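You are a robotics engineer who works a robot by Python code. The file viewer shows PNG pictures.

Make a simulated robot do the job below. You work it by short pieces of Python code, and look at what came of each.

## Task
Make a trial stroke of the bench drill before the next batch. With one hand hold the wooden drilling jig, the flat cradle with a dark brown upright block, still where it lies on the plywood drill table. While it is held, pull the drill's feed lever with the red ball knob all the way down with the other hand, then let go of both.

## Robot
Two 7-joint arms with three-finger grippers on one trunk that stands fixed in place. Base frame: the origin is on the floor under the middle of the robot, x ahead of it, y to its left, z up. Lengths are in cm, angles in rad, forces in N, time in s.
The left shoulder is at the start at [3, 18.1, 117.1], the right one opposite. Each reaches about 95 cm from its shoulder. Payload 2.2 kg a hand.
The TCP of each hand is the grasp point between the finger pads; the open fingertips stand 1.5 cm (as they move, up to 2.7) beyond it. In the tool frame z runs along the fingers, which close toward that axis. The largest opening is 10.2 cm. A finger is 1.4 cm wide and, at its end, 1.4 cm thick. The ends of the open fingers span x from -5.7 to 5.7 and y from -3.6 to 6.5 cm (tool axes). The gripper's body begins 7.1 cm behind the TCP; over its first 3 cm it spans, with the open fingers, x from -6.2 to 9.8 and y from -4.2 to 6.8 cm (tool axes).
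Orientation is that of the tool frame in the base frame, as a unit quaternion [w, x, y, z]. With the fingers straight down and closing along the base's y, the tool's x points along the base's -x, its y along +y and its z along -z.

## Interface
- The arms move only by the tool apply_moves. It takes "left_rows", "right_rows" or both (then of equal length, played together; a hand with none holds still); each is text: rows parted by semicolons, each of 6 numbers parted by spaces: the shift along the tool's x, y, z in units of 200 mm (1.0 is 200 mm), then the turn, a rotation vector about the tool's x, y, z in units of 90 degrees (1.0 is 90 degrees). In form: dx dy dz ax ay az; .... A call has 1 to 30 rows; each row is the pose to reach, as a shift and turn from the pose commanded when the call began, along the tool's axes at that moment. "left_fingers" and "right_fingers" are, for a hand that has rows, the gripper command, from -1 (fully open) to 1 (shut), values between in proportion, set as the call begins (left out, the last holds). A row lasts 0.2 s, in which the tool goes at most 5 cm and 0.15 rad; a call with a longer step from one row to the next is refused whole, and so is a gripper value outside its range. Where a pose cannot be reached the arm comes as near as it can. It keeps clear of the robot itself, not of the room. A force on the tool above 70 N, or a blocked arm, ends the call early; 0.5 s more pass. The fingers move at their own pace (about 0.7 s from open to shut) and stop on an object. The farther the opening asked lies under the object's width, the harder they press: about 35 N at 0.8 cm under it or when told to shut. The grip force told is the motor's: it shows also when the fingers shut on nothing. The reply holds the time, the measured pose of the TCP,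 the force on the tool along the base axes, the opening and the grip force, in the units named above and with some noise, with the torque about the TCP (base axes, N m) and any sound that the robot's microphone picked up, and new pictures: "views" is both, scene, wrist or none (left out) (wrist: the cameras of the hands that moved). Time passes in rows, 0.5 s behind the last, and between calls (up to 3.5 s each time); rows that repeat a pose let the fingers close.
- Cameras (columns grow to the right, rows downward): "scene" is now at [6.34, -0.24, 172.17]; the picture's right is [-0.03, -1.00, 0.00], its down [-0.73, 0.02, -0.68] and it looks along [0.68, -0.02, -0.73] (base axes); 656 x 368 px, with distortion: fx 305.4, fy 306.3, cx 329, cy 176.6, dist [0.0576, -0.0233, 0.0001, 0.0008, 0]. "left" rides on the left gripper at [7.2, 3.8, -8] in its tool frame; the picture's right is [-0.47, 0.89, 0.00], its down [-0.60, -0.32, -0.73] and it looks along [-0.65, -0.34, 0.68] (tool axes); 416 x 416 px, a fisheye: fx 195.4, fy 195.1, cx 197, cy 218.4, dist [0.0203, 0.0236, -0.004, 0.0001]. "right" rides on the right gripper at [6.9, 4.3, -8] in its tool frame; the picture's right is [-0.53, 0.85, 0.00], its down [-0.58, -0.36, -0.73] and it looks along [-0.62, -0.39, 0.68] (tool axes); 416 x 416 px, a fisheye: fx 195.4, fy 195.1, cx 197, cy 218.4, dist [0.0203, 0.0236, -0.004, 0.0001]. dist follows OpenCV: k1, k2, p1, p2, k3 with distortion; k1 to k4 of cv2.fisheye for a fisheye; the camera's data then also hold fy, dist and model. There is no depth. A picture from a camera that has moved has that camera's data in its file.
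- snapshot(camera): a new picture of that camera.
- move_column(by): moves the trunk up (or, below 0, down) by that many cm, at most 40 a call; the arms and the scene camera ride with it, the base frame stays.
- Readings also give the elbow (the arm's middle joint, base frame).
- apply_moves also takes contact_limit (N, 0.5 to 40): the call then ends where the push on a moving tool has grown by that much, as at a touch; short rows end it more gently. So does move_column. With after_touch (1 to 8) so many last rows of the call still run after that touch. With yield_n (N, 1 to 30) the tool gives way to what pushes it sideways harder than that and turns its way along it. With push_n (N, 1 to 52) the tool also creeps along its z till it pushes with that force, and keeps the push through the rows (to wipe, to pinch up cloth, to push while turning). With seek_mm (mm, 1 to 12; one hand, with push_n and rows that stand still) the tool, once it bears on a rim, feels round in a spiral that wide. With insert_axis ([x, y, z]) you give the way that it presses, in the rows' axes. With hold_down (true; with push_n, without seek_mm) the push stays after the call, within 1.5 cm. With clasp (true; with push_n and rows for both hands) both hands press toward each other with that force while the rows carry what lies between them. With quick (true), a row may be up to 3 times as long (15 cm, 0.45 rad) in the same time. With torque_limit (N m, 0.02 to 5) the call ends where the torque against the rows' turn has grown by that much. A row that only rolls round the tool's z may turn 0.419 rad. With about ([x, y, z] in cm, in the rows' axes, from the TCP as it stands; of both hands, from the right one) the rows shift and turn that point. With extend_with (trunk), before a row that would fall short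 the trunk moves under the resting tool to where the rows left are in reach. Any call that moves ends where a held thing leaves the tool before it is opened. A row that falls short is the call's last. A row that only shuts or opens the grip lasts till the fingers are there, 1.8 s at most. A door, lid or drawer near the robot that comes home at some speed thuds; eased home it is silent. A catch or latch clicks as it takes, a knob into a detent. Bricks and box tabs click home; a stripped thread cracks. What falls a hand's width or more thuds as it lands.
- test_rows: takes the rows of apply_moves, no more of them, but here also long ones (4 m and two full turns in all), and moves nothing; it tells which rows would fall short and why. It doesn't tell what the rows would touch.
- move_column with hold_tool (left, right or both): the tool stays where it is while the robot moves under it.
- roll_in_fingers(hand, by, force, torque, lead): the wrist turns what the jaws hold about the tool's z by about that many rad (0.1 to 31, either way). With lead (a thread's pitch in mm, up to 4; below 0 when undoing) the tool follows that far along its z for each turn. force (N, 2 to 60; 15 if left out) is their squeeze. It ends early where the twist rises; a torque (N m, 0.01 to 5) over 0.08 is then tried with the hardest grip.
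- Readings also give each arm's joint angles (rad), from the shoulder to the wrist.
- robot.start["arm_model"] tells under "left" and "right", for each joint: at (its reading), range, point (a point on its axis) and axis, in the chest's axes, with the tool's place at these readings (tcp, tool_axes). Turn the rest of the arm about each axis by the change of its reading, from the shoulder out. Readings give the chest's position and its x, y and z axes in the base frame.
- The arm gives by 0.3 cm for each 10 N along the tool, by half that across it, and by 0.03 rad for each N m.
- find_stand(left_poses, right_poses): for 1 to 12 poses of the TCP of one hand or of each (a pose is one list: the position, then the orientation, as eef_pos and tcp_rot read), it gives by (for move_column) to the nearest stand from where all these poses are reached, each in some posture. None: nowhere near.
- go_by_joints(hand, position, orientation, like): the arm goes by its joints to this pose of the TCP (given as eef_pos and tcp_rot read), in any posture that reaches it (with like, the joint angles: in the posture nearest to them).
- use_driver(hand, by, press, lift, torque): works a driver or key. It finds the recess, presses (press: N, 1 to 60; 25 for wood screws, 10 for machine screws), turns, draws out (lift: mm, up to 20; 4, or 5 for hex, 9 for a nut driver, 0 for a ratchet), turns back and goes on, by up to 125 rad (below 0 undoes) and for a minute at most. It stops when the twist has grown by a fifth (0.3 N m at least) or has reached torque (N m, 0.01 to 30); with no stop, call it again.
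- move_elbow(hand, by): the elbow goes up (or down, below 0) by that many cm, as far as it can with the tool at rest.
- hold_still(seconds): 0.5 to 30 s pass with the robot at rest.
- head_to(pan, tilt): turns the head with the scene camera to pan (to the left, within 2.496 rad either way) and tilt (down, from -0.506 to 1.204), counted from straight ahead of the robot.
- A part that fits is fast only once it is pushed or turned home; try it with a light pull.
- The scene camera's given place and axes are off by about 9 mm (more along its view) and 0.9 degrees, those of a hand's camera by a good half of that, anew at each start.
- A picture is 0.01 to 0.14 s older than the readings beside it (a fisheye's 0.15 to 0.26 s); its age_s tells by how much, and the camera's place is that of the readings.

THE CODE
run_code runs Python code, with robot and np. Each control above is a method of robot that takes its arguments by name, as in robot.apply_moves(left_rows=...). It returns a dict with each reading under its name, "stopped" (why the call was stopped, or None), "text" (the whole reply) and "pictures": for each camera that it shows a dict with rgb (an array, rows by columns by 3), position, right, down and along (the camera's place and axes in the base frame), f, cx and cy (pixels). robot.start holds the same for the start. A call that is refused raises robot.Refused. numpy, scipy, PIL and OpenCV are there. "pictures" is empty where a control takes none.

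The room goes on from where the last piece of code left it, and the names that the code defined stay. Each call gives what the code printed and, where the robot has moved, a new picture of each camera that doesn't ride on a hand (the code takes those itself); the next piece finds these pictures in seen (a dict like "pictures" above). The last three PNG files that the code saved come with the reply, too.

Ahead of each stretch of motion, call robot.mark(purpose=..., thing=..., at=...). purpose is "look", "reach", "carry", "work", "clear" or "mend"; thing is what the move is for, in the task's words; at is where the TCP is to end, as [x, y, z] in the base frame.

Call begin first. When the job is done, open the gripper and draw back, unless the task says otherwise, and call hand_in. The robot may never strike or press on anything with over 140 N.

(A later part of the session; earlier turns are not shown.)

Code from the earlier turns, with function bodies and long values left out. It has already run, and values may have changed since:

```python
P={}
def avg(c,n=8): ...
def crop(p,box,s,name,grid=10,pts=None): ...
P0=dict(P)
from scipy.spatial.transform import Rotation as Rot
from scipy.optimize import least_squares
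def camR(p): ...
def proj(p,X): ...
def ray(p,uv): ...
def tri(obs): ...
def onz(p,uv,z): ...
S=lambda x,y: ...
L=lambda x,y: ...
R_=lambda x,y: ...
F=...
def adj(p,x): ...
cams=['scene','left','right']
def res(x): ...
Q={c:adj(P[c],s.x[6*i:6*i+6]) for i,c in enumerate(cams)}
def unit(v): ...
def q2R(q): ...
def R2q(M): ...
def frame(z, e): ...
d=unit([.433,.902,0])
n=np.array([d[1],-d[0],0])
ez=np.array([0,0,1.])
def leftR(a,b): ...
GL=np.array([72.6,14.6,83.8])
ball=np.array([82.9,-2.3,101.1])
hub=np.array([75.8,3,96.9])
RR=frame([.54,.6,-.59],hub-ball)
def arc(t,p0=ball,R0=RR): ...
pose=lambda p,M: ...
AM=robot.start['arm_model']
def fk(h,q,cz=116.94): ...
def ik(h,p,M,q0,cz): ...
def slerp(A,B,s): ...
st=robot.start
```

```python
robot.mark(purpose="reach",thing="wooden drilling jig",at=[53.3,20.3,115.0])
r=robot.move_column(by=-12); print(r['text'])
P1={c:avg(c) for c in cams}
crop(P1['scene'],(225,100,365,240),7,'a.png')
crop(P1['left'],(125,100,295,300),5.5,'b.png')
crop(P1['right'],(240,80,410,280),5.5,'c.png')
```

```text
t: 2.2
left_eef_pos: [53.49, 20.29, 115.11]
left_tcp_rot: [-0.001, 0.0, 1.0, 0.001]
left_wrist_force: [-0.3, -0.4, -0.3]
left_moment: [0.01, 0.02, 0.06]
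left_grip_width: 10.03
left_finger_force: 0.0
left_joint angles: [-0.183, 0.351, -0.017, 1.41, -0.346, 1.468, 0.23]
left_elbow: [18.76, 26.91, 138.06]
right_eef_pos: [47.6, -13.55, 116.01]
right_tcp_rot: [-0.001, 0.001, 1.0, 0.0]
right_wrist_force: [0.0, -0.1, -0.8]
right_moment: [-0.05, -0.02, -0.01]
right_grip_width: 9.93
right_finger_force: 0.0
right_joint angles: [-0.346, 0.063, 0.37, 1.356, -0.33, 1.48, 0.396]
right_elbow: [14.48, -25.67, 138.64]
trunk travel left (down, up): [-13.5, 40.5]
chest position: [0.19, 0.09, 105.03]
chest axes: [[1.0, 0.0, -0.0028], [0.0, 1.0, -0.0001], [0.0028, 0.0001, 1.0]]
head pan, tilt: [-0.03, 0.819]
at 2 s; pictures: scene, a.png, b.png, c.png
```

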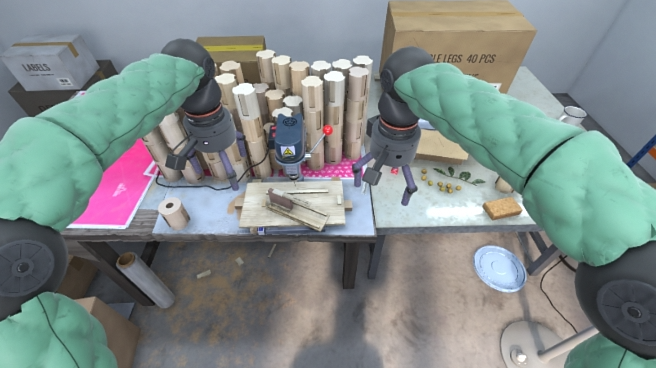

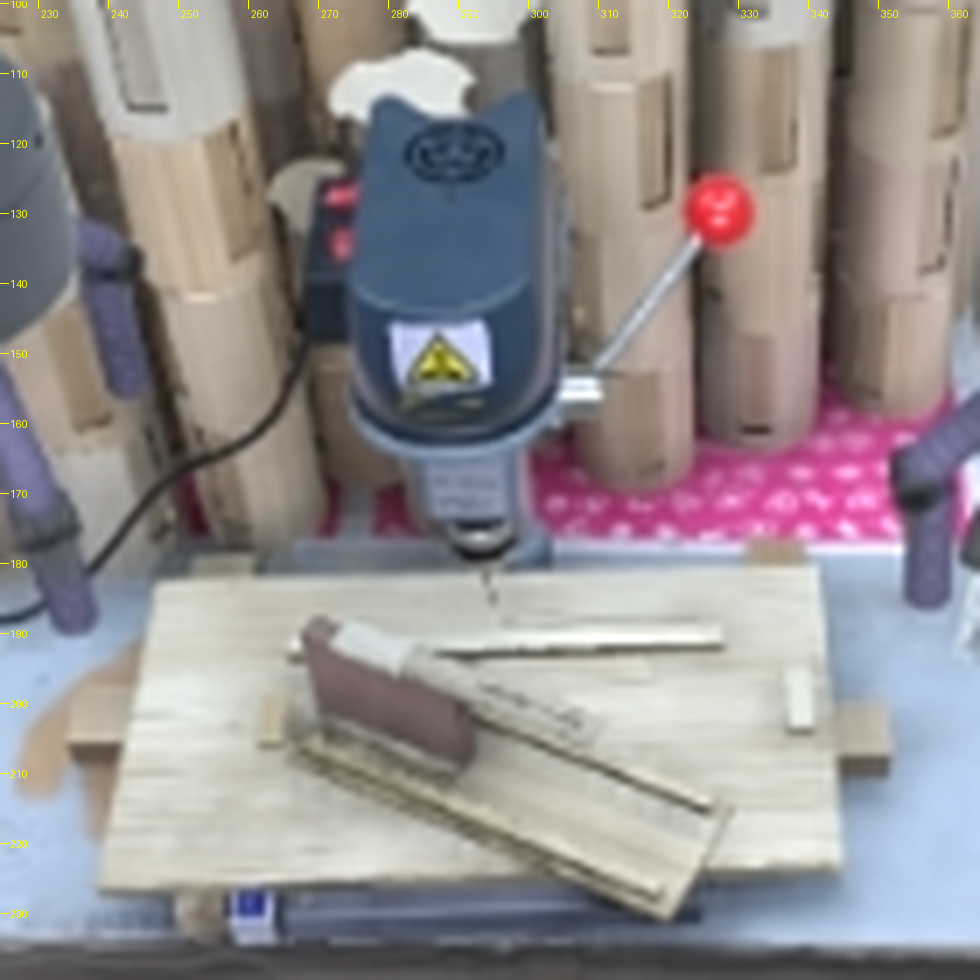

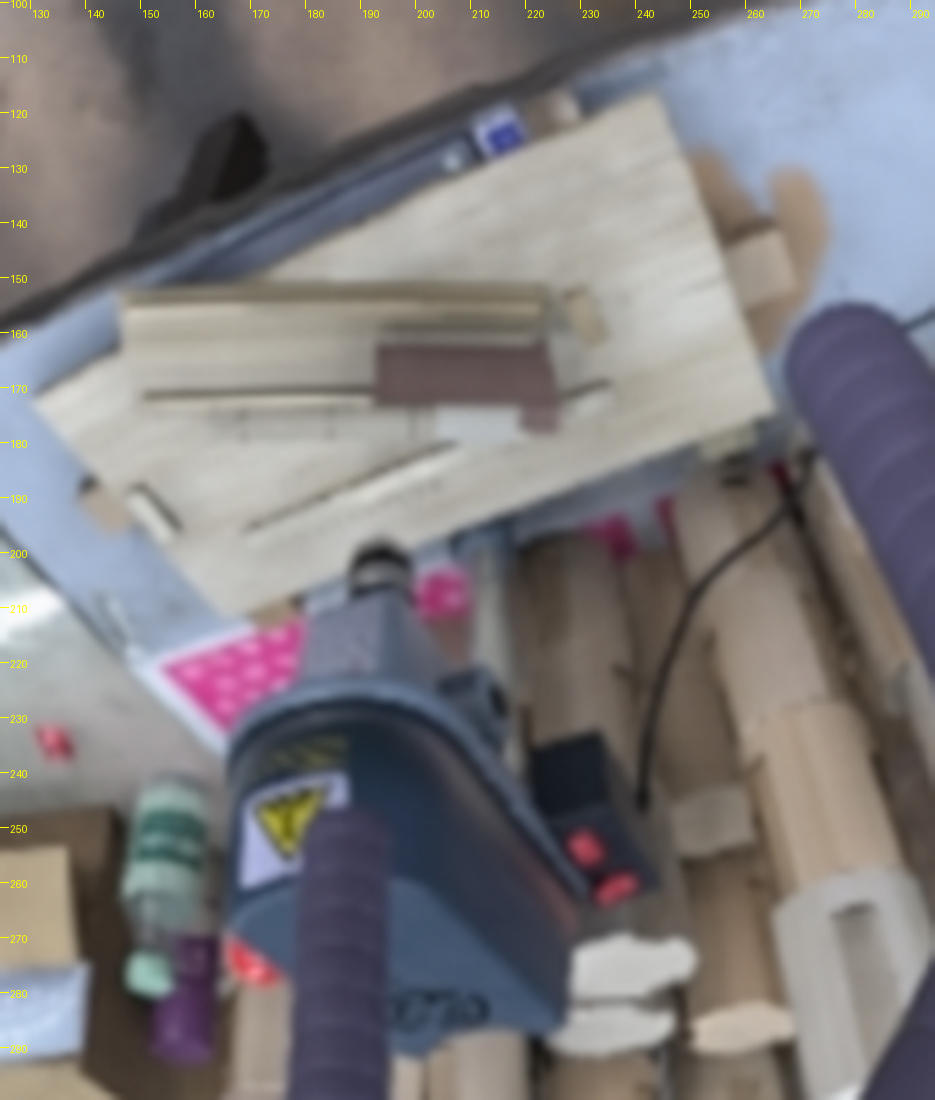

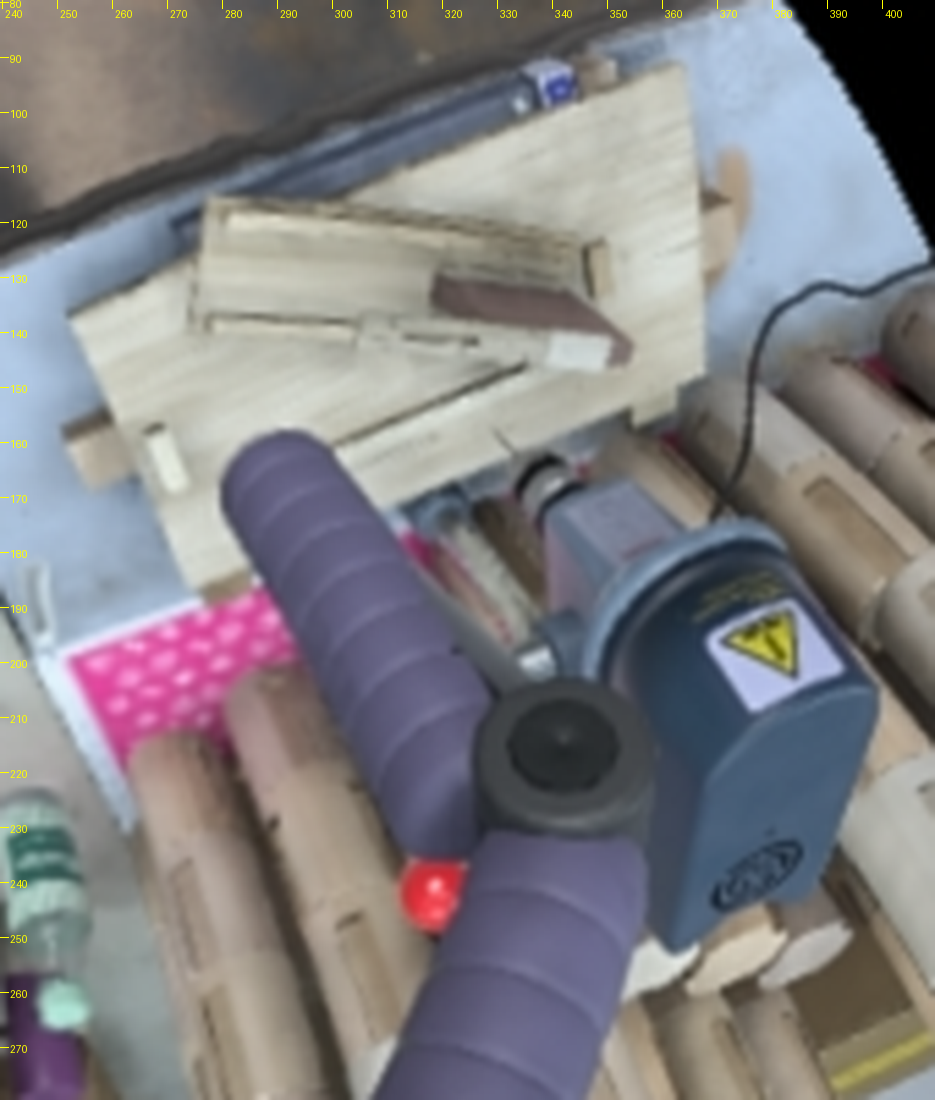

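```python
def mk(x0,y0,s): return lambda x,y:np.array([x0+x/s-.5,y0+y/s-.5])
V={};O={}
for c in cams: V[c[0]+'0']=P0[c]; V[c[0]+'1']=P1[c]
for k,o in F.items(): O[k]={c[0]+'0':uv for c,uv in o.items()}
def add(v,f,**kw):
    for k,xy in kw.items(): O.setdefault(k,{})[v]=f(*xy)
add('s1',mk(225,100,7),tabFL=(100,890),tabFR=(843,863),tabBL=(156,583),tabBR=(818,565),knob=(719,210),hub=(579,390),logo=(454,154),labTL=(389,322),labTR=(490,320),labBL=(396,388),labBR=(492,386),white=(372,646),blue=(251,904),stopR=(799,698),bit=(494,605),brownTopL=(318,628),jigFR=(671,919),jigBR=(733,806))
add('l1',mk(125,100,5.5),tabFL=(659,90),tabFR=(32,402),tabBL=(775,412),tabBR=(229,614),labBL=(346,772),labTR=(241,888),white=(478,423),blue=(504,137),stopR=(153,517),brownTopL=(540,420),pinkc=(157,666),die=(54,743),jigFR=(120,290))
add('r1',mk(240,80,5.5),tabFL=(682,62),tabFR=(68,316),tabBL=(707,376),tabBR=(199,590),labTL=(846,675),labTR=(752,711),labBL=(797,598),labBR=(706,627),logo=(757,876),white=(579,352),blue=(558,89),stopR=(167,462),bit=(495,428),brownTopL=(622,350),pinkc=(64,657),jigFR=(207,198),jigBR=(189,333),knob=(435,897))
add('l0',L,wFL=(567,399),wFR=(477,398),wBL=(567,433),wBR=(477,432),bBotR=(411,343),bBotL=(598,341))
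add('l1',mk(125,100,5.5),wFL=(520,407),wFR=(437,406),wBL=(521,439),wBR=(437,440),bBotR=(376,345),bBotL=(547,342))
add('r0',R_,wFL=(657,378),wFR=(588,371),wBL=(657,416),wBR=(586,409),bBotR=(466,315))
add('r1',mk(240,80,5.5),wFL=(611,336),wFR=(551,332),wBL=(608,369),wBR=(547,368),bBotR=(433,276),bBotL=(570,291))
add('s1',mk(225,100,7),wFL=(328,644),wFR=(398,676),wBL=(343,620),wBR=(415,647),bBotR=(462,773),bBotL=(317,711))
def adjc(p,x):
    M=camR(p);q=dict(p);q['position']=p['position']+M@x[:3];q['right'],q['down'],q['along']=(M@Rot.from_rotvec(x[3:]).as_matrix()).T;return q
def bundle(show=True):
    global W,X,CAL
    vs=list(V);ks=[k for k in O if len(O[k])>1];ci=dict(s=0,l=1,r=2);n0=18+6*len(vs)
    idx={v:[j for j,k in enumerate(ks) if v in O[k]] for v in vs};uv={v:np.array([O[ks[j]][v] for j in idx[v]]) for v in vs}
    def cam(x,i,v): return adjc(V[v],x[6*ci[v[0]]:6*ci[v[0]]+6]+x[18+6*i:24+6*i])
    def res(x):
        r=[x[:18]/np.r_[[.5,.5,.8]+[.009]*3,([.28,.28,.4]+[.005]*3)*2],x[18:n0]/np.tile([.04]*3+[.001]*3,len(vs))];Xs=x[n0:].reshape(-1,3)
        for i,v in enumerate(vs):
            if idx[v]: r.append(((proj(cam(x,i,v),Xs[idx[v]])-uv[v])/V[v].get('sig',.5)).ravel())
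        return np.concatenate(r)
    x0=np.r_[np.zeros(n0),np.concatenate([tri([(V[v],u) for v,u in O[k].items()])[0] for k in ks])]
    s=least_squares(res,x0,loss='soft_l1',x_scale='jac');W={v:cam(s.x,i,v) for i,v in enumerate(vs)};X=dict(zip(ks,s.x[n0:].reshape(-1,3)));CAL=dict(zip('slr',s.x[:18].reshape(3,6)))
    print(s.cost,s.x[:18].reshape(3,6)*[1,1,1,57,57,57])
    if show:
        for k in ks: print(k,X[k],len(O[k]),max(np.linalg.norm(proj(W[v],X[k])[0]-u) for v,u in O[k].items()).round(1))
bundle()
CMD={h:(np.array(r[h+'_eef_pos']),q2R(r[h+'_tcp_rot'])) for h in ['left','right']}
def rows(h,ps):
    p0,M0=CMD[h]
    return '; '.join(' '.join('%.5f'%v for v in np.r_[M0.T@(p-p0)/20,Rot.from_matrix(M0.T@M).as_rotvec()/(np.pi/2)]) for p,M in ps)
def path(h,p1,M1,N,via=None):
    p0,M0=CMD[h];c=(p0+p1)/2 if via is None else np.array(via);out=[]
    for i in range(1,N+1):
        s=i/N;s=s*s*(3-2*s);out.append(((1-s)**2*p0+2*s*(1-s)*c+s*s*p1,slerp(M0,M1,s)))
    return out
```

```text
38.01227916814746 [[ 0.2  -1.31 -1.36 -0.28  0.21  0.28]
 [ 0.49  0.03  0.21 -0.21  0.18  0.05]
 [-0.37 -0.24 -0.05  0.14 -0.14 -0.71]]
tabFL [65.02 28.02 74.58] 6 0.5
tabFR [65.06 -7.96 74.71] 6 0.5
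tabBL [84.43 28.   75.04] 6 0.4
tabBR [84.57 -7.66 74.87] 5 1.1
fenceR [79.17 -2.67 75.2 ] 3 0.3
knob [84.34 -2.69 99.66] 4 0.3
hub [76.31  3.87 96.03] 3 0.2
logo [ 79.55   8.62 106.72] 5 0.4
labTL [ 69.73  10.67 106.2 ] 5 0.6
labTR [ 69.6    6.87 106.19] 6 0.5
labBL [ 69.21  10.69 103.27] 6 0.7
labBR [ 69.03   7.   103.16] 4 1.0
white [73.22 14.55 82.45] 6 0.2
blue [64.31 20.64 73.88] 6 0.7
stopR [74.69 -6.4  75.64] 6 0.3
jigFR [62.16  0.51 74.96] 6 0.5
jigBR [68.12 -2.75 75.49] 4 0.3
jigFL [71.35 19.47 76.62] 2 0.2
brownTopL [74.57 17.28 82.19] 6 0.7
die [ 91.62 -29.92  72.07] 4 0.2
pinkc [ 88.62 -17.14  71.68] 5 0.4
bit [74.58  8.77 83.71] 4 0.4
wFL [73.37 16.62 82.24] 5 0.6
wFR [71.66 13.25 82.22] 5 0.4
wBL [74.76 16.01 82.66] 5 0.3
wBR [73.06 12.53 82.68] 5 0.6
bBotR [70.63 10.52 75.65] 5 1.2
bBotL [74.52 18.24 75.88] 4 0.1
at 2 s; pictures: none, as the robot has not moved
```

```python
GL=np.array([72.8,14.7,82.6]); RL=leftR(20,15)
ball=np.array([83.7,-2.5,100.3]); hub=np.array([76.1,3,96.5])
RR=frame([.56,.58,-.59],hub-ball)@Rot.from_euler('z',-8,degrees=True).as_matrix()
pl=path('left',GL-10*RL[:,2],RL,16,via=[61,23,99])
pr=path('right',ball-12*RR[:,2],RR,16,via=[64,-15,113])
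print(pl[-1][0],pr[-1][0])
t=robot.test_rows(left_rows=rows('left',pl),right_rows=rows('right',pr)); print(t['text'])
```

```text
[71.9  18.8  91.68] [ 76.97  -9.47 107.39]
every row is in reach
at 2 s; pictures: scene
```

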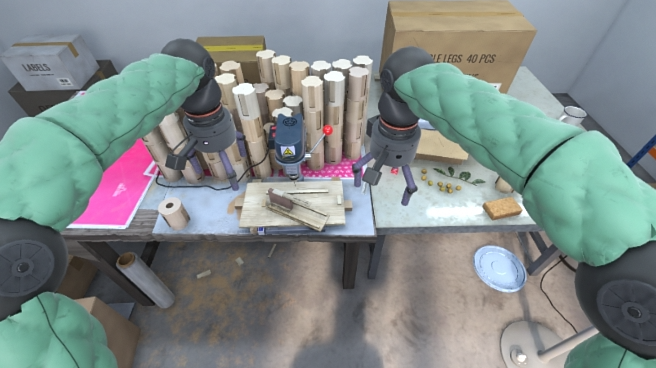

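```python
S1=mk(225,100,7);L1=mk(125,100,5.5)
print('box front-left bottom',tri([(W['s1'],S1(305,341)),(W['l1'],L1(599,733)),(W['l0'],L(650,716)),(W['s0'],S(311,319))]))
print('box front-left top',tri([(W['s1'],S1(303,282)),(W['l1'],L1(612,790)),(W['l0'],L(661,772))]))
print('btn',tri([(W['s1'],S1(343,243)),(W['l1'],L1(586,848)),(W['l0'],L(638,840))]))
for y in [12,13,14,15]:
    v=ray(W['l1'],L1(493,705));print('boss',W['l1']['position']+v*(y-W['l1']['position'][1])/v[1])
for p,M in pl[6:]:
    f=M@np.array([-.866,-.5,0])
    print(p,'tip',p+4.2*f+1.8*M[:,2],'knuckle',p+5.2*f-2.5*M[:,2],'body',p-9*M[:,2])
```

```text
box front-left bottom (array([79.16, 16.21, 96.85]), [array([ 0.2, -0. ]), array([0.1, 0.1]), array([-0.1, -0.3]), array([-0.1, -0.2])])
box front-left top (array([80.15, 16.09, 99.12]), [array([0.1, 0.8]), array([-0. ,  0.7]), array([0.3, 0.4])])
btn (array([ 81.86,  14.31, 100.15]), [array([0.1, 0.2]), array([0.1, 0.2]), array([ 0., -0.])])
boss [78.72 12.   94.04]
boss [76.1  13.   96.38]
boss [73.49 14.   98.72]
boss [ 70.88  15.   101.06]
[ 60.16  21.35 103.46] tip [ 63.94  19.16 102.13] knuckle [ 64.7   19.45 106.47] body [ 59.89  22.89 112.32]
[ 61.85  21.27 101.2 ] tip [65.66 19.07 99.98] knuckle [ 66.39  19.55 104.31] body [ 61.5   23.16 109.99]
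[63.59 21.07 99.09] tip [67.44 18.87 97.98] knuckle [ 68.13  19.52 102.29] body [ 63.16  23.31 107.79]
[65.34 20.77 97.19] tip [69.22 18.57 96.2 ] knuckle [ 69.88  19.39 100.48] body [ 64.83  23.34 105.8 ]
[67.02 20.38 95.55] tip [70.93 18.18 94.65] knuckle [71.55 19.17 98.91] body [ 66.44  23.25 104.05]
[68.57 19.94 94.18] tip [72.51 17.76 93.38] knuckle [73.1  18.89 97.6 ] body [ 67.92  23.09 102.59]
[69.91 19.51 93.1 ] tip [73.87 17.34 92.38] knuckle [74.43 18.59 96.58] body [ 69.19  22.88 101.42]
[70.97 19.15 92.32] tip [74.93 16.98 91.66] knuckle [75.47 18.32 95.83] body [ 70.2   22.69 100.56]
[71.65 18.89 91.84] tip [75.63 16.73 91.22] knuckle [76.16 18.13 95.37] body [ 70.85  22.54 100.03]
[71.9  18.8  91.68] tip [75.88 16.64 91.06] knuckle [76.4  18.06 95.21] body [71.08 22.49 99.85]
at 2 s; pictures: none, as the robot has not moved
```

```python
def go(left=None,right=None,**kw):
    a={}
    if left: a['left_rows']=rows('left',left)
    if right: a['right_rows']=rows('right',right)
    r=robot.apply_moves(**a,**kw)
    for h,ps in (('left',left),('right',right)):
        if ps: CMD[h]=ps[-1] if not r['stopped'] else (np.array(r[h+'_eef_pos']),q2R(r[h+'_tcp_rot']))
    print(r['text']); return r
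pl=path('left',GL-9*RL[:,2]+[-.8,.5,0],RL,16,via=[61,23,99])
robot.mark(purpose="reach",thing="wooden drilling jig and the feed lever's red ball knob",at=[float(v) for v in pl[-1][0]])
r=go(pl,pr,left_fingers=-.37,right_fingers=-.27)
print(CMD['left'][0],R2q(RL),CMD['right'][0],R2q(RR))
for c in cams: V[c[0]+'2']=avg(c,4)
crop(V['l2'],(0,0,416,416),2.6,'b.png',20)
crop(V['r2'],(0,0,416,416),2.6,'c.png',20)
```

```text
t: 6.8
left_eef_pos: [70.9, 18.87, 90.84]
left_tcp_rot: [0.034, -0.06, 0.975, -0.211]
left_wrist_force: [0.5, 0.0, 0.8]
left_moment: [-0.04, -0.01, 0.01]
left_grip_width: 6.78
left_finger_force: 0.1
left_joint angles: [0.108, 0.911, 0.044, 0.997, 0.093, 1.105, -0.04]
left_elbow: [34.96, 28.21, 122.16]
right_eef_pos: [76.86, -9.42, 107.28]
right_tcp_rot: [0.357, -0.127, 0.883, 0.276]
right_wrist_force: [-0.3, -0.3, -1.1]
right_moment: [0.03, 0.03, 0.03]
right_grip_width: 6.26
right_finger_force: 0.0
right_joint angles: [-0.019, 0.511, 0.436, 0.949, 0.555, 0.675, -0.723]
right_elbow: [29.89, -25.74, 127.83]
left joints allow a turn about the tool's z of: [2.967, -2.967]
right joints allow a turn about the tool's z of: [3.665, -2.269]
trunk travel left (down, up): [-13.5, 40.5]
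chest position: [0.42, -0.11, 104.97]
chest axes: [[1.0, 0.0, -0.0041], [0.0, 1.0, -0.0002], [0.0041, 0.0002, 1.0]]
head pan, tilt: [-0.03, 0.819]
[71.19 18.89 90.77] [0.03333276434423357, -0.05976372355284751, 0.9748153583844907, -0.21225513239021437] [ 76.97  -9.47 107.39] [0.3577465549259496, -0.1280166812539176, 0.8825487971270201, 0.27701399323679926]
at 7 s; pictures: scene, b.png, c.png
```

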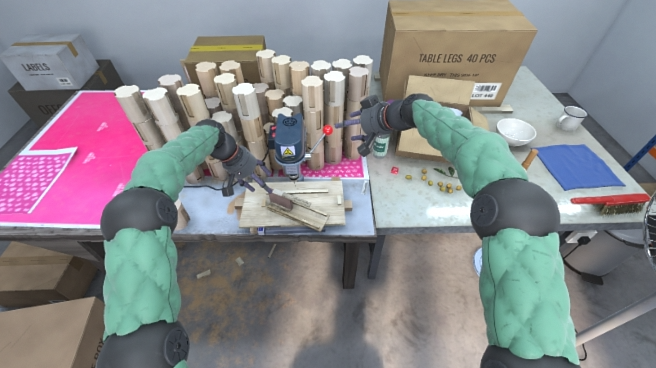

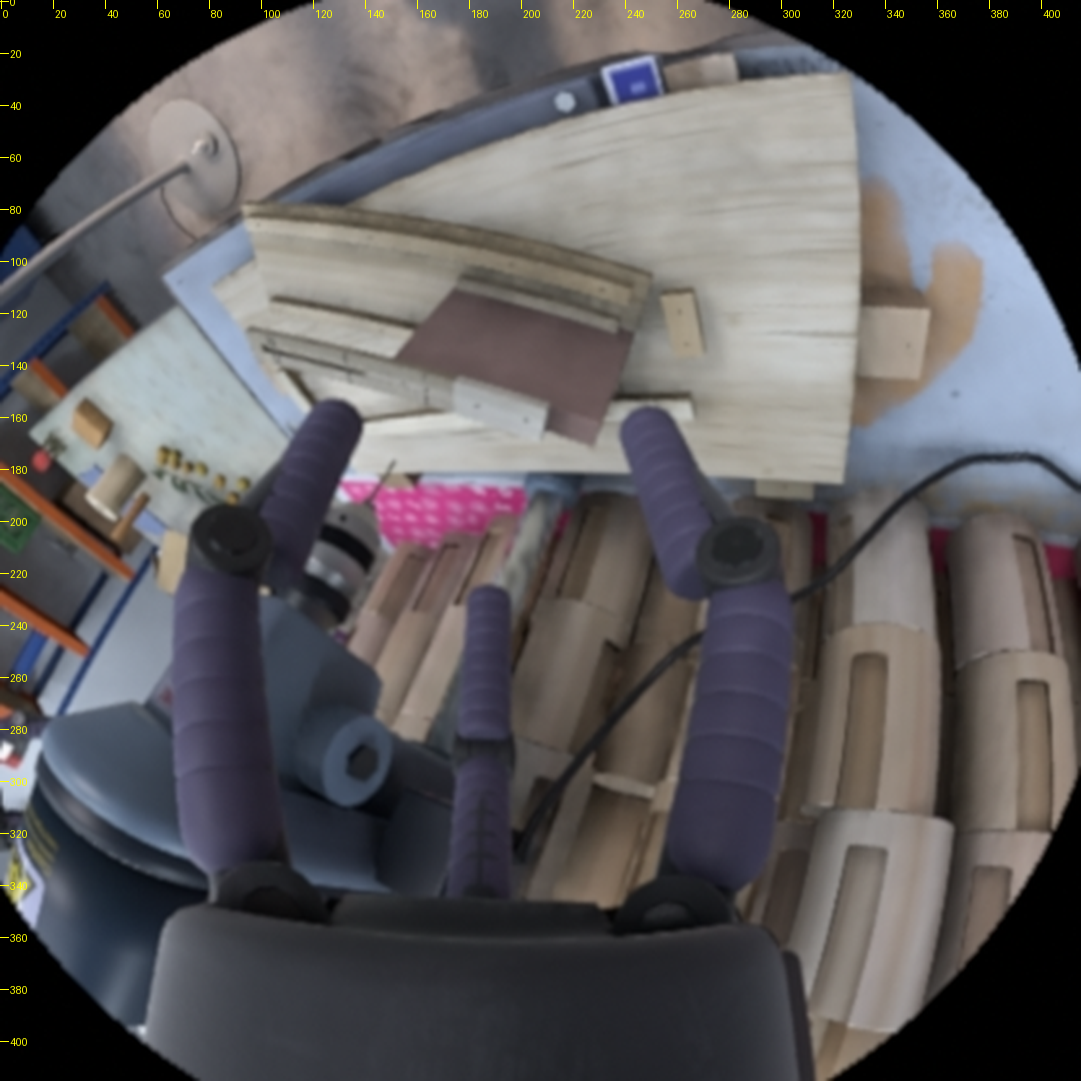

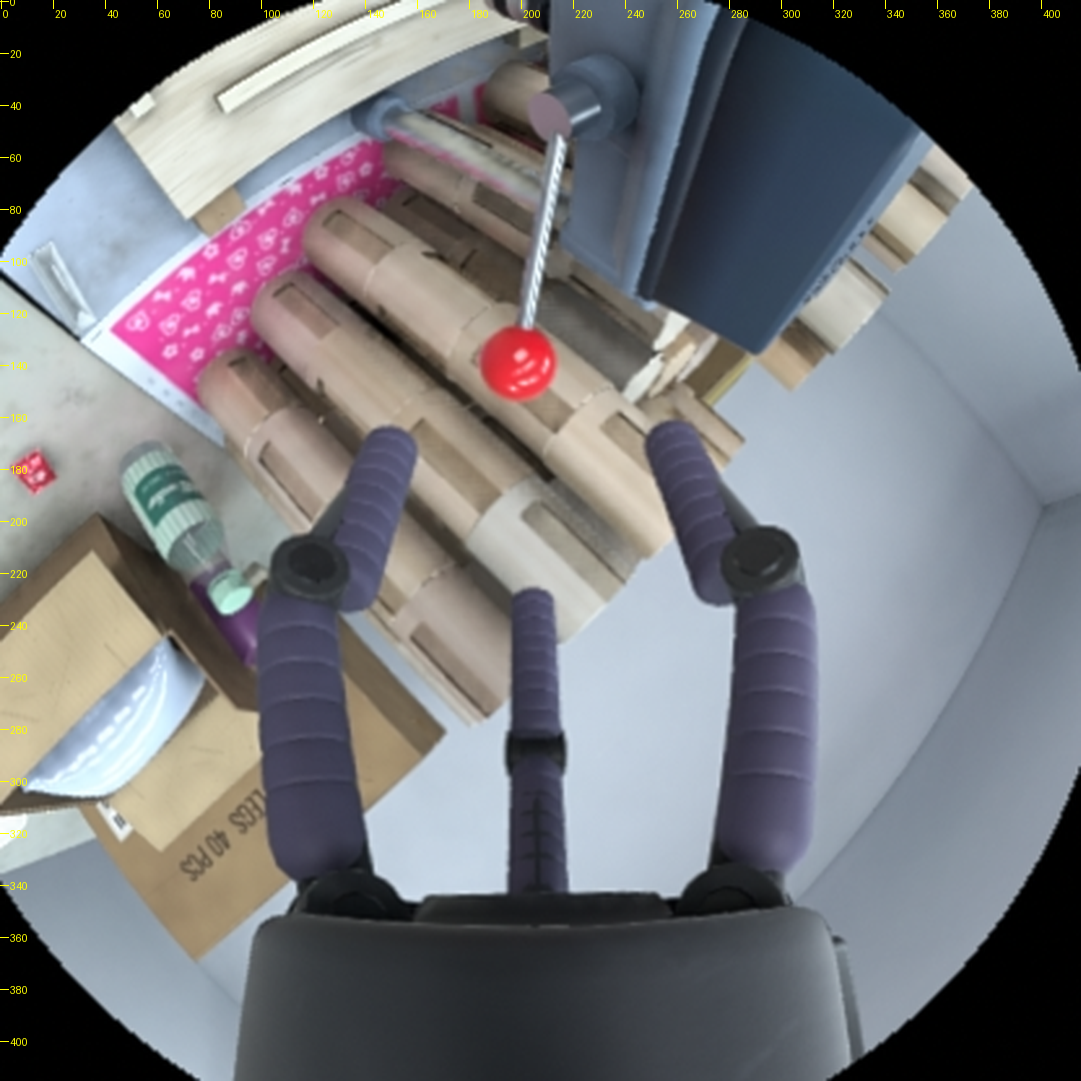

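```python
crop(V['l2'],(80,70,280,200),6,'a.png')
crop(V['r2'],(165,10,265,165),7,'b.png')
crop(V['s2'],(210,90,400,240),6,'c.png')
for v in ['l2','r2','s2','s1']: print(V[v]['position'])
for i in range(4):
    q=robot.snapshot(camera='left'); print(q['pictures']['left']['position'],q.get('left_eef_pos'),q.get('left_wrist_force'))
```

```text
[62.66 24.43 96.09]
[ 65.57 -10.67 109.04]
[  6.5   -0.24 160.16]
[  6.3   -0.24 160.17]
[62.66 24.43 96.09] None None
[62.66 24.43 96.09] None None
[62.66 24.43 96.09] None None
[62.66 24.43 96.09] None None
at 7 s; pictures: a.png, b.png, c.png
```

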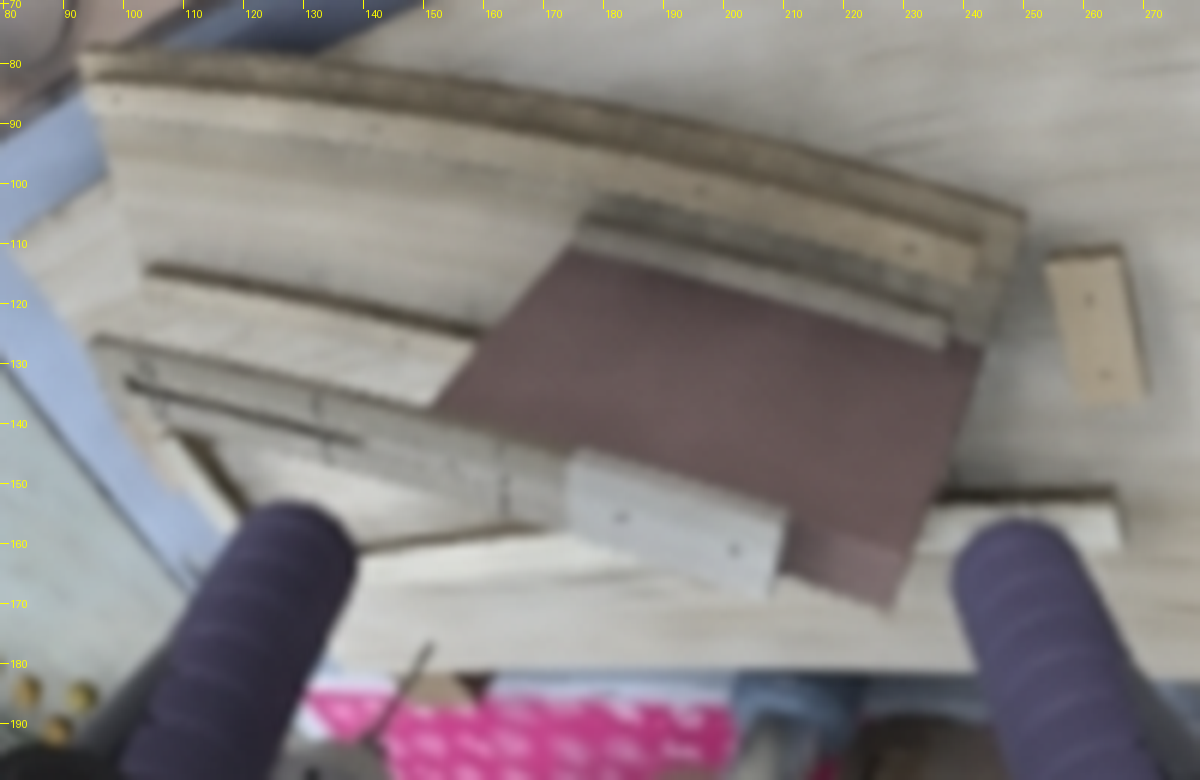

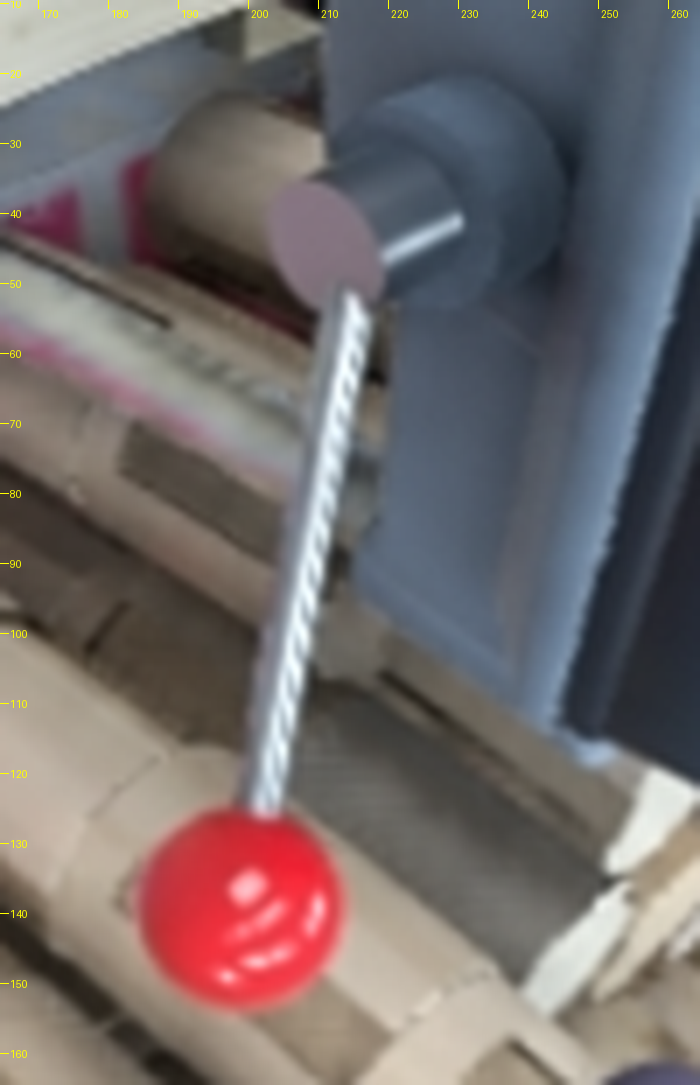

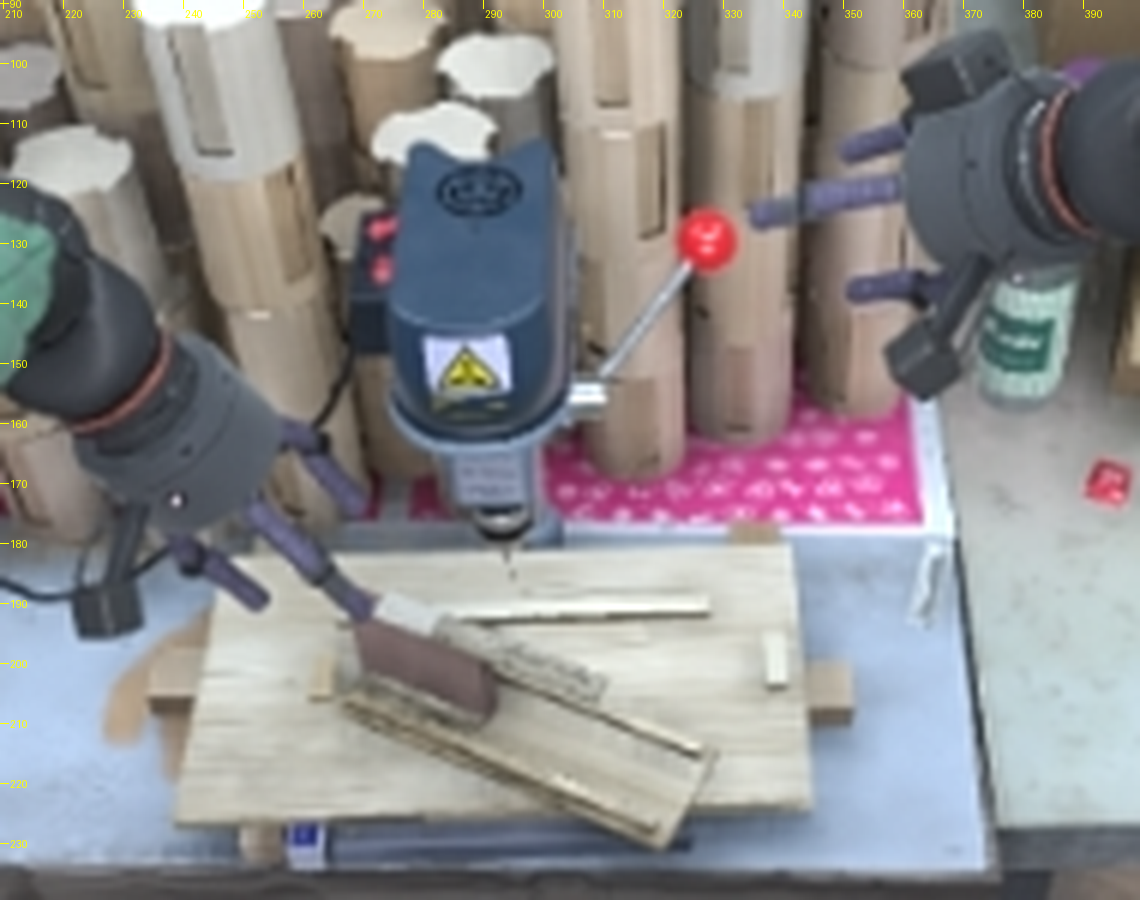

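```python
A=mk(0,0,2.6);L2=mk(80,70,6);R2=mk(165,10,7);S2=mk(210,90,6)
add('l2',A,tabFL=(850,72),tabBL=(843,483),tabFR=(212,289),die=(41,461),boss=(362,762))
add('l2',L2,wFL=(789,516),wFR=(570,456),wBL=(771,598),wBR=(567,530),bit=(432,643),jigFR=(78,55),brownTopL=(843,560),bBotR=(571,246),jigFL=(1027,216),barFR=(91,342))
add('r2',A,tabBR=(189,220),die=(36,471),pinkc=(108,329),fenceR=(222,103))
add('r2',R2,knob=(241,908),hubEnd=(326,248))
add('s2',S2,knob=(707,239),hubEnd=(607,396),tabFL=(175,824),tabFR=(812,803),tabBR=(791,545),die=(1109,482),pinkc=(924,522),fenceR=(709,604),logo=(479,191),bit=(513,579),labTL=(423,336),labTR=(510,335),barFR=(597,703))
add('s1',S1,hubEnd=(603,391),barFR=(591,749));add('s0',S,hubEnd=(621,375))
for k in ['bBotR','bBotL','blue']: O.pop(k)
def bundle(show=True):
    global W,X,CAL
    vs=list(V);ks=[k for k in O if len(O[k])>1];ci=dict(s=0,l=1,r=2);n0=18+6*len(vs)
    idx={v:[j for j,k in enumerate(ks) if v in O[k]] for v in vs};uv={v:np.array([O[ks[j]][v] for j in idx[v]]) for v in vs}
    def cam(x,i,v): return adjc(V[v],x[6*ci[v[0]]:6*ci[v[0]]+6]+x[18+6*i:24+6*i])
    def res(x):
        r=[x[:18]/np.r_[[.5,.5,.8]+[.009]*3,([.28,.28,.4]+[.005]*3)*2],x[18:n0]/np.tile([.1]*3+[.0015]*3,len(vs))];Xs=x[n0:].reshape(-1,3)
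        for i,v in enumerate(vs):
            if idx[v]:
                e=((proj(cam(x,i,v),Xs[idx[v]])-uv[v])/V[v].get('sig',.5)).ravel(); r.append(np.sign(e)*np.sqrt(2*(np.sqrt(1+e*e)-1)))
        return np.concatenate(r)
    x0=np.r_[np.zeros(n0),np.concatenate([tri([(V[v],u) for v,u in O[k].items()])[0] for k in ks])]
    s=least_squares(res,x0,x_scale='jac');W={v:cam(s.x,i,v) for i,v in enumerate(vs)};X=dict(zip(ks,s.x[n0:].reshape(-1,3)));CAL=dict(zip('slr',s.x[:18].reshape(3,6)))
    sd=np.sqrt(np.diag(np.linalg.inv(s.jac.T@s.jac)))[n0:].reshape(-1,3)
    print(s.cost,s.x[:18].reshape(3,6)*[1,1,1,57,57,57])
    if show:
        for j,k in enumerate(ks): print(k,X[k],sd[j],len(O[k]),max(np.linalg.norm(proj(W[v],X[k])[0]-u) for v,u in O[k].items()).round(1))
bundle()
v=ray(W['l2'],O['boss']['l2'])
for y in [12,12.5,13,13.5]: print('boss',W['l2']['position']+v*(y-W['l2']['position'][1])/v[1])
D=np.linalg.norm(X['knob']-W['r2']['position']); print('dia',D*np.arccos(ray(W['r2'],R2(138,908))@ray(W['r2'],R2(345,908))))
```

```text
265.16930624188643 [[ 0.08 -1.14 -1.01 -0.06  0.23  0.43]
 [ 0.36  0.17  0.08 -0.41  0.14  0.25]
 [-0.24 -0.24 -0.36  0.01 -0.21 -0.46]]
tabFL [64.95 27.84 75.42] [0.25 0.23 0.31] 8 0.5
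tabFR [65.   -7.8  75.41] [0.26 0.22 0.26] 8 1.0
tabBL [84.29 27.81 75.77] [0.34 0.24 0.35] 7 0.5
tabBR [84.54 -7.71 75.32] [0.34 0.22 0.39] 7 1.3
fenceR [78.65 -2.45 76.5 ] [0.29 0.21 0.35] 5 0.9
knob [ 84.01  -2.63 100.15] [0.28 0.19 0.2 ] 6 0.5
hub [76.09  3.89 96.57] [0.65 0.23 0.66] 3 0.2
logo [ 79.24   8.57 107.24] [0.29 0.18 0.21] 6 0.5
labTL [ 69.5   10.63 106.69] [0.25 0.18 0.2 ] 6 0.7
labTR [ 69.38   6.86 106.67] [0.25 0.18 0.19] 7 0.5
labBL [ 69.01  10.65 103.79] [0.24 0.18 0.2 ] 6 0.6
labBR [ 68.81   6.99 103.68] [0.35 0.21 0.3 ] 4 1.0
white [73.06 14.48 83.17] [0.28 0.21 0.3 ] 6 0.2
stopR [74.47 -6.28 76.43] [0.32 0.22 0.37] 6 0.3
jigFR [61.94  0.57 76.12] [0.25 0.21 0.26] 7 1.0
jigBR [67.96 -2.65 76.28] [0.57 0.23 0.88] 4 0.4
jigFL [71.77 19.53 76.3 ] [0.32 0.23 0.5 ] 3 0.8
brownTopL [74.27 17.13 82.95] [0.26 0.2  0.25] 7 0.8
die [ 90.91 -29.47  73.34] [0.45 0.33 0.49] 7 93.7
pinkc [ 88.25 -16.98  72.59] [0.38 0.24 0.42] 7 0.6
bit [74.6   8.81 84.12] [0.25 0.2  0.22] 6 0.4
wFL [73.24 16.54 82.94] [0.25 0.21 0.24] 6 0.6
wFR [71.59 13.2  82.92] [0.25 0.2  0.23] 6 0.5
wBL [74.56 15.9  83.41] [0.26 0.2  0.24] 6 0.3
wBR [72.98 12.51 83.19] [0.25 0.21 0.23] 6 0.8
barFR [66.85  4.   82.82] [0.25 0.22 0.23] 3 0.4
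hubEnd [76.3   2.88 96.41] [0.25 0.2  0.23] 4 0.6
boss [77.65 12.   96.12]
boss [77.07 12.5  96.12]
boss [76.5  13.   96.12]
boss [75.92 13.5  96.12]
dia 3.268757317172723
at 7 s; pictures: none, as the robot has not moved
```

```python
O['die'].pop('l2'); O['fenceR'].pop('r2'); O.pop('jigFL'); O.pop('jigFR')
bundle()
def toolpose(r,h): return np.array(r[h+'_eef_pos']),q2R(r[h+'_tcp_rot'])
r2=r
for h,v,nm in [('left','l2','a.png'),('right','r2','b.png')]:
    p,M=toolpose(r,h);rad=r[h+'_grip_width']/2+.7
    print(M.T@(V[v]['position']-p))
    pts=[p+M@np.array([rad*np.cos(a),rad*np.sin(a),z]) for a in np.radians([90,210,330]) for z in [-2,-1,0,1,2]]+[p+M[:,2]*z for z in range(0,14,1)]
    crop(W[v],(90,100,320,310),4.5,nm,20,proj(W[v],np.array(pts)))
zt=np.mean([X[k][2] for k in ['wFL','wFR','wBL','wBR']]);print(zt)
for nm,xy,z in [('wFL',(789,516),zt),('wFR',(570,456),zt),('wBL',(771,598),zt),('wBR',(567,530),zt),('brFL',(912,552),zt-.4),('brBL',(891,611),zt-.4),('bar',(91,342),zt-.2)]:
    print(nm,onz(W['l2'],L2(*xy),z))
```

```text
43.68627860784774 [[ 0.04 -1.11 -1.13 -0.04  0.27  0.42]
 [ 0.37  0.19  0.14 -0.33  0.15  0.21]
 [-0.28 -0.24 -0.35 -0.01 -0.19 -0.48]]
tabFL [64.96 27.85 75.36] [0.25 0.23 0.31] 8 0.5
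tabFR [65.01 -7.83 75.37] [0.26 0.22 0.26] 8 0.9
tabBL [84.31 27.81 75.71] [0.35 0.24 0.35] 7 0.4
tabBR [84.63 -7.74 75.2 ] [0.35 0.22 0.39] 7 1.3
fenceR [78.91 -2.55 76.11] [0.4  0.24 0.51] 4 0.6
knob [ 84.07  -2.64 100.11] [0.29 0.19 0.21] 6 0.6
hub [76.16  3.88 96.51] [0.65 0.23 0.66] 3 0.2
logo [ 79.3    8.57 107.2 ] [0.3  0.19 0.21] 6 0.4
labTL [ 69.54  10.64 106.65] [0.26 0.18 0.2 ] 6 0.6
labTR [ 69.44   6.86 106.62] [0.25 0.18 0.19] 7 0.5
labBL [ 69.05  10.66 103.74] [0.25 0.18 0.2 ] 6 0.6
labBR [ 68.86   6.99 103.63] [0.35 0.22 0.3 ] 4 1.0
white [73.1  14.48 83.09] [0.28 0.21 0.3 ] 6 0.2
stopR [74.56 -6.32 76.29] [0.32 0.22 0.37] 6 0.3
jigBR [68.02 -2.68 76.16] [0.57 0.23 0.88] 4 0.4
brownTopL [74.29 17.13 82.91] [0.26 0.21 0.25] 7 0.8
die [ 91.52 -29.79  72.72] [0.45 0.34 0.49] 6 0.5
pinkc [ 88.41 -17.04  72.39] [0.38 0.25 0.43] 7 0.6
bit [74.62  8.79 84.08] [0.26 0.21 0.23] 6 0.5
wFL [73.26 16.53 82.9 ] [0.26 0.21 0.25] 6 0.6
wFR [71.6  13.19 82.89] [0.25 0.21 0.24] 6 0.6
wBL [74.57 15.9  83.38] [0.26 0.21 0.24] 6 0.4
wBR [72.99 12.5  83.16] [0.25 0.21 0.24] 6 0.8
barFR [66.86  3.98 82.79] [0.25 0.22 0.23] 3 0.4
hubEnd [76.34  2.86 96.38] [0.25 0.2  0.23] 4 0.5
[ 7.22  3.69 -7.79]
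[ 6.85  4.44 -8.1 ]
83.08005576999784
wFL [73.12 16.64 83.08]
wFR [71.52 13.34 83.08]
wBL [74.83 15.68 83.08]
wBR [73.03 12.45 83.08]
brFL [74.29 18.23 82.68]
brBL [75.56 17.51 82.68]
bar [66.86  4.09 82.88]
at 7 s; pictures: a.png, b.png
```

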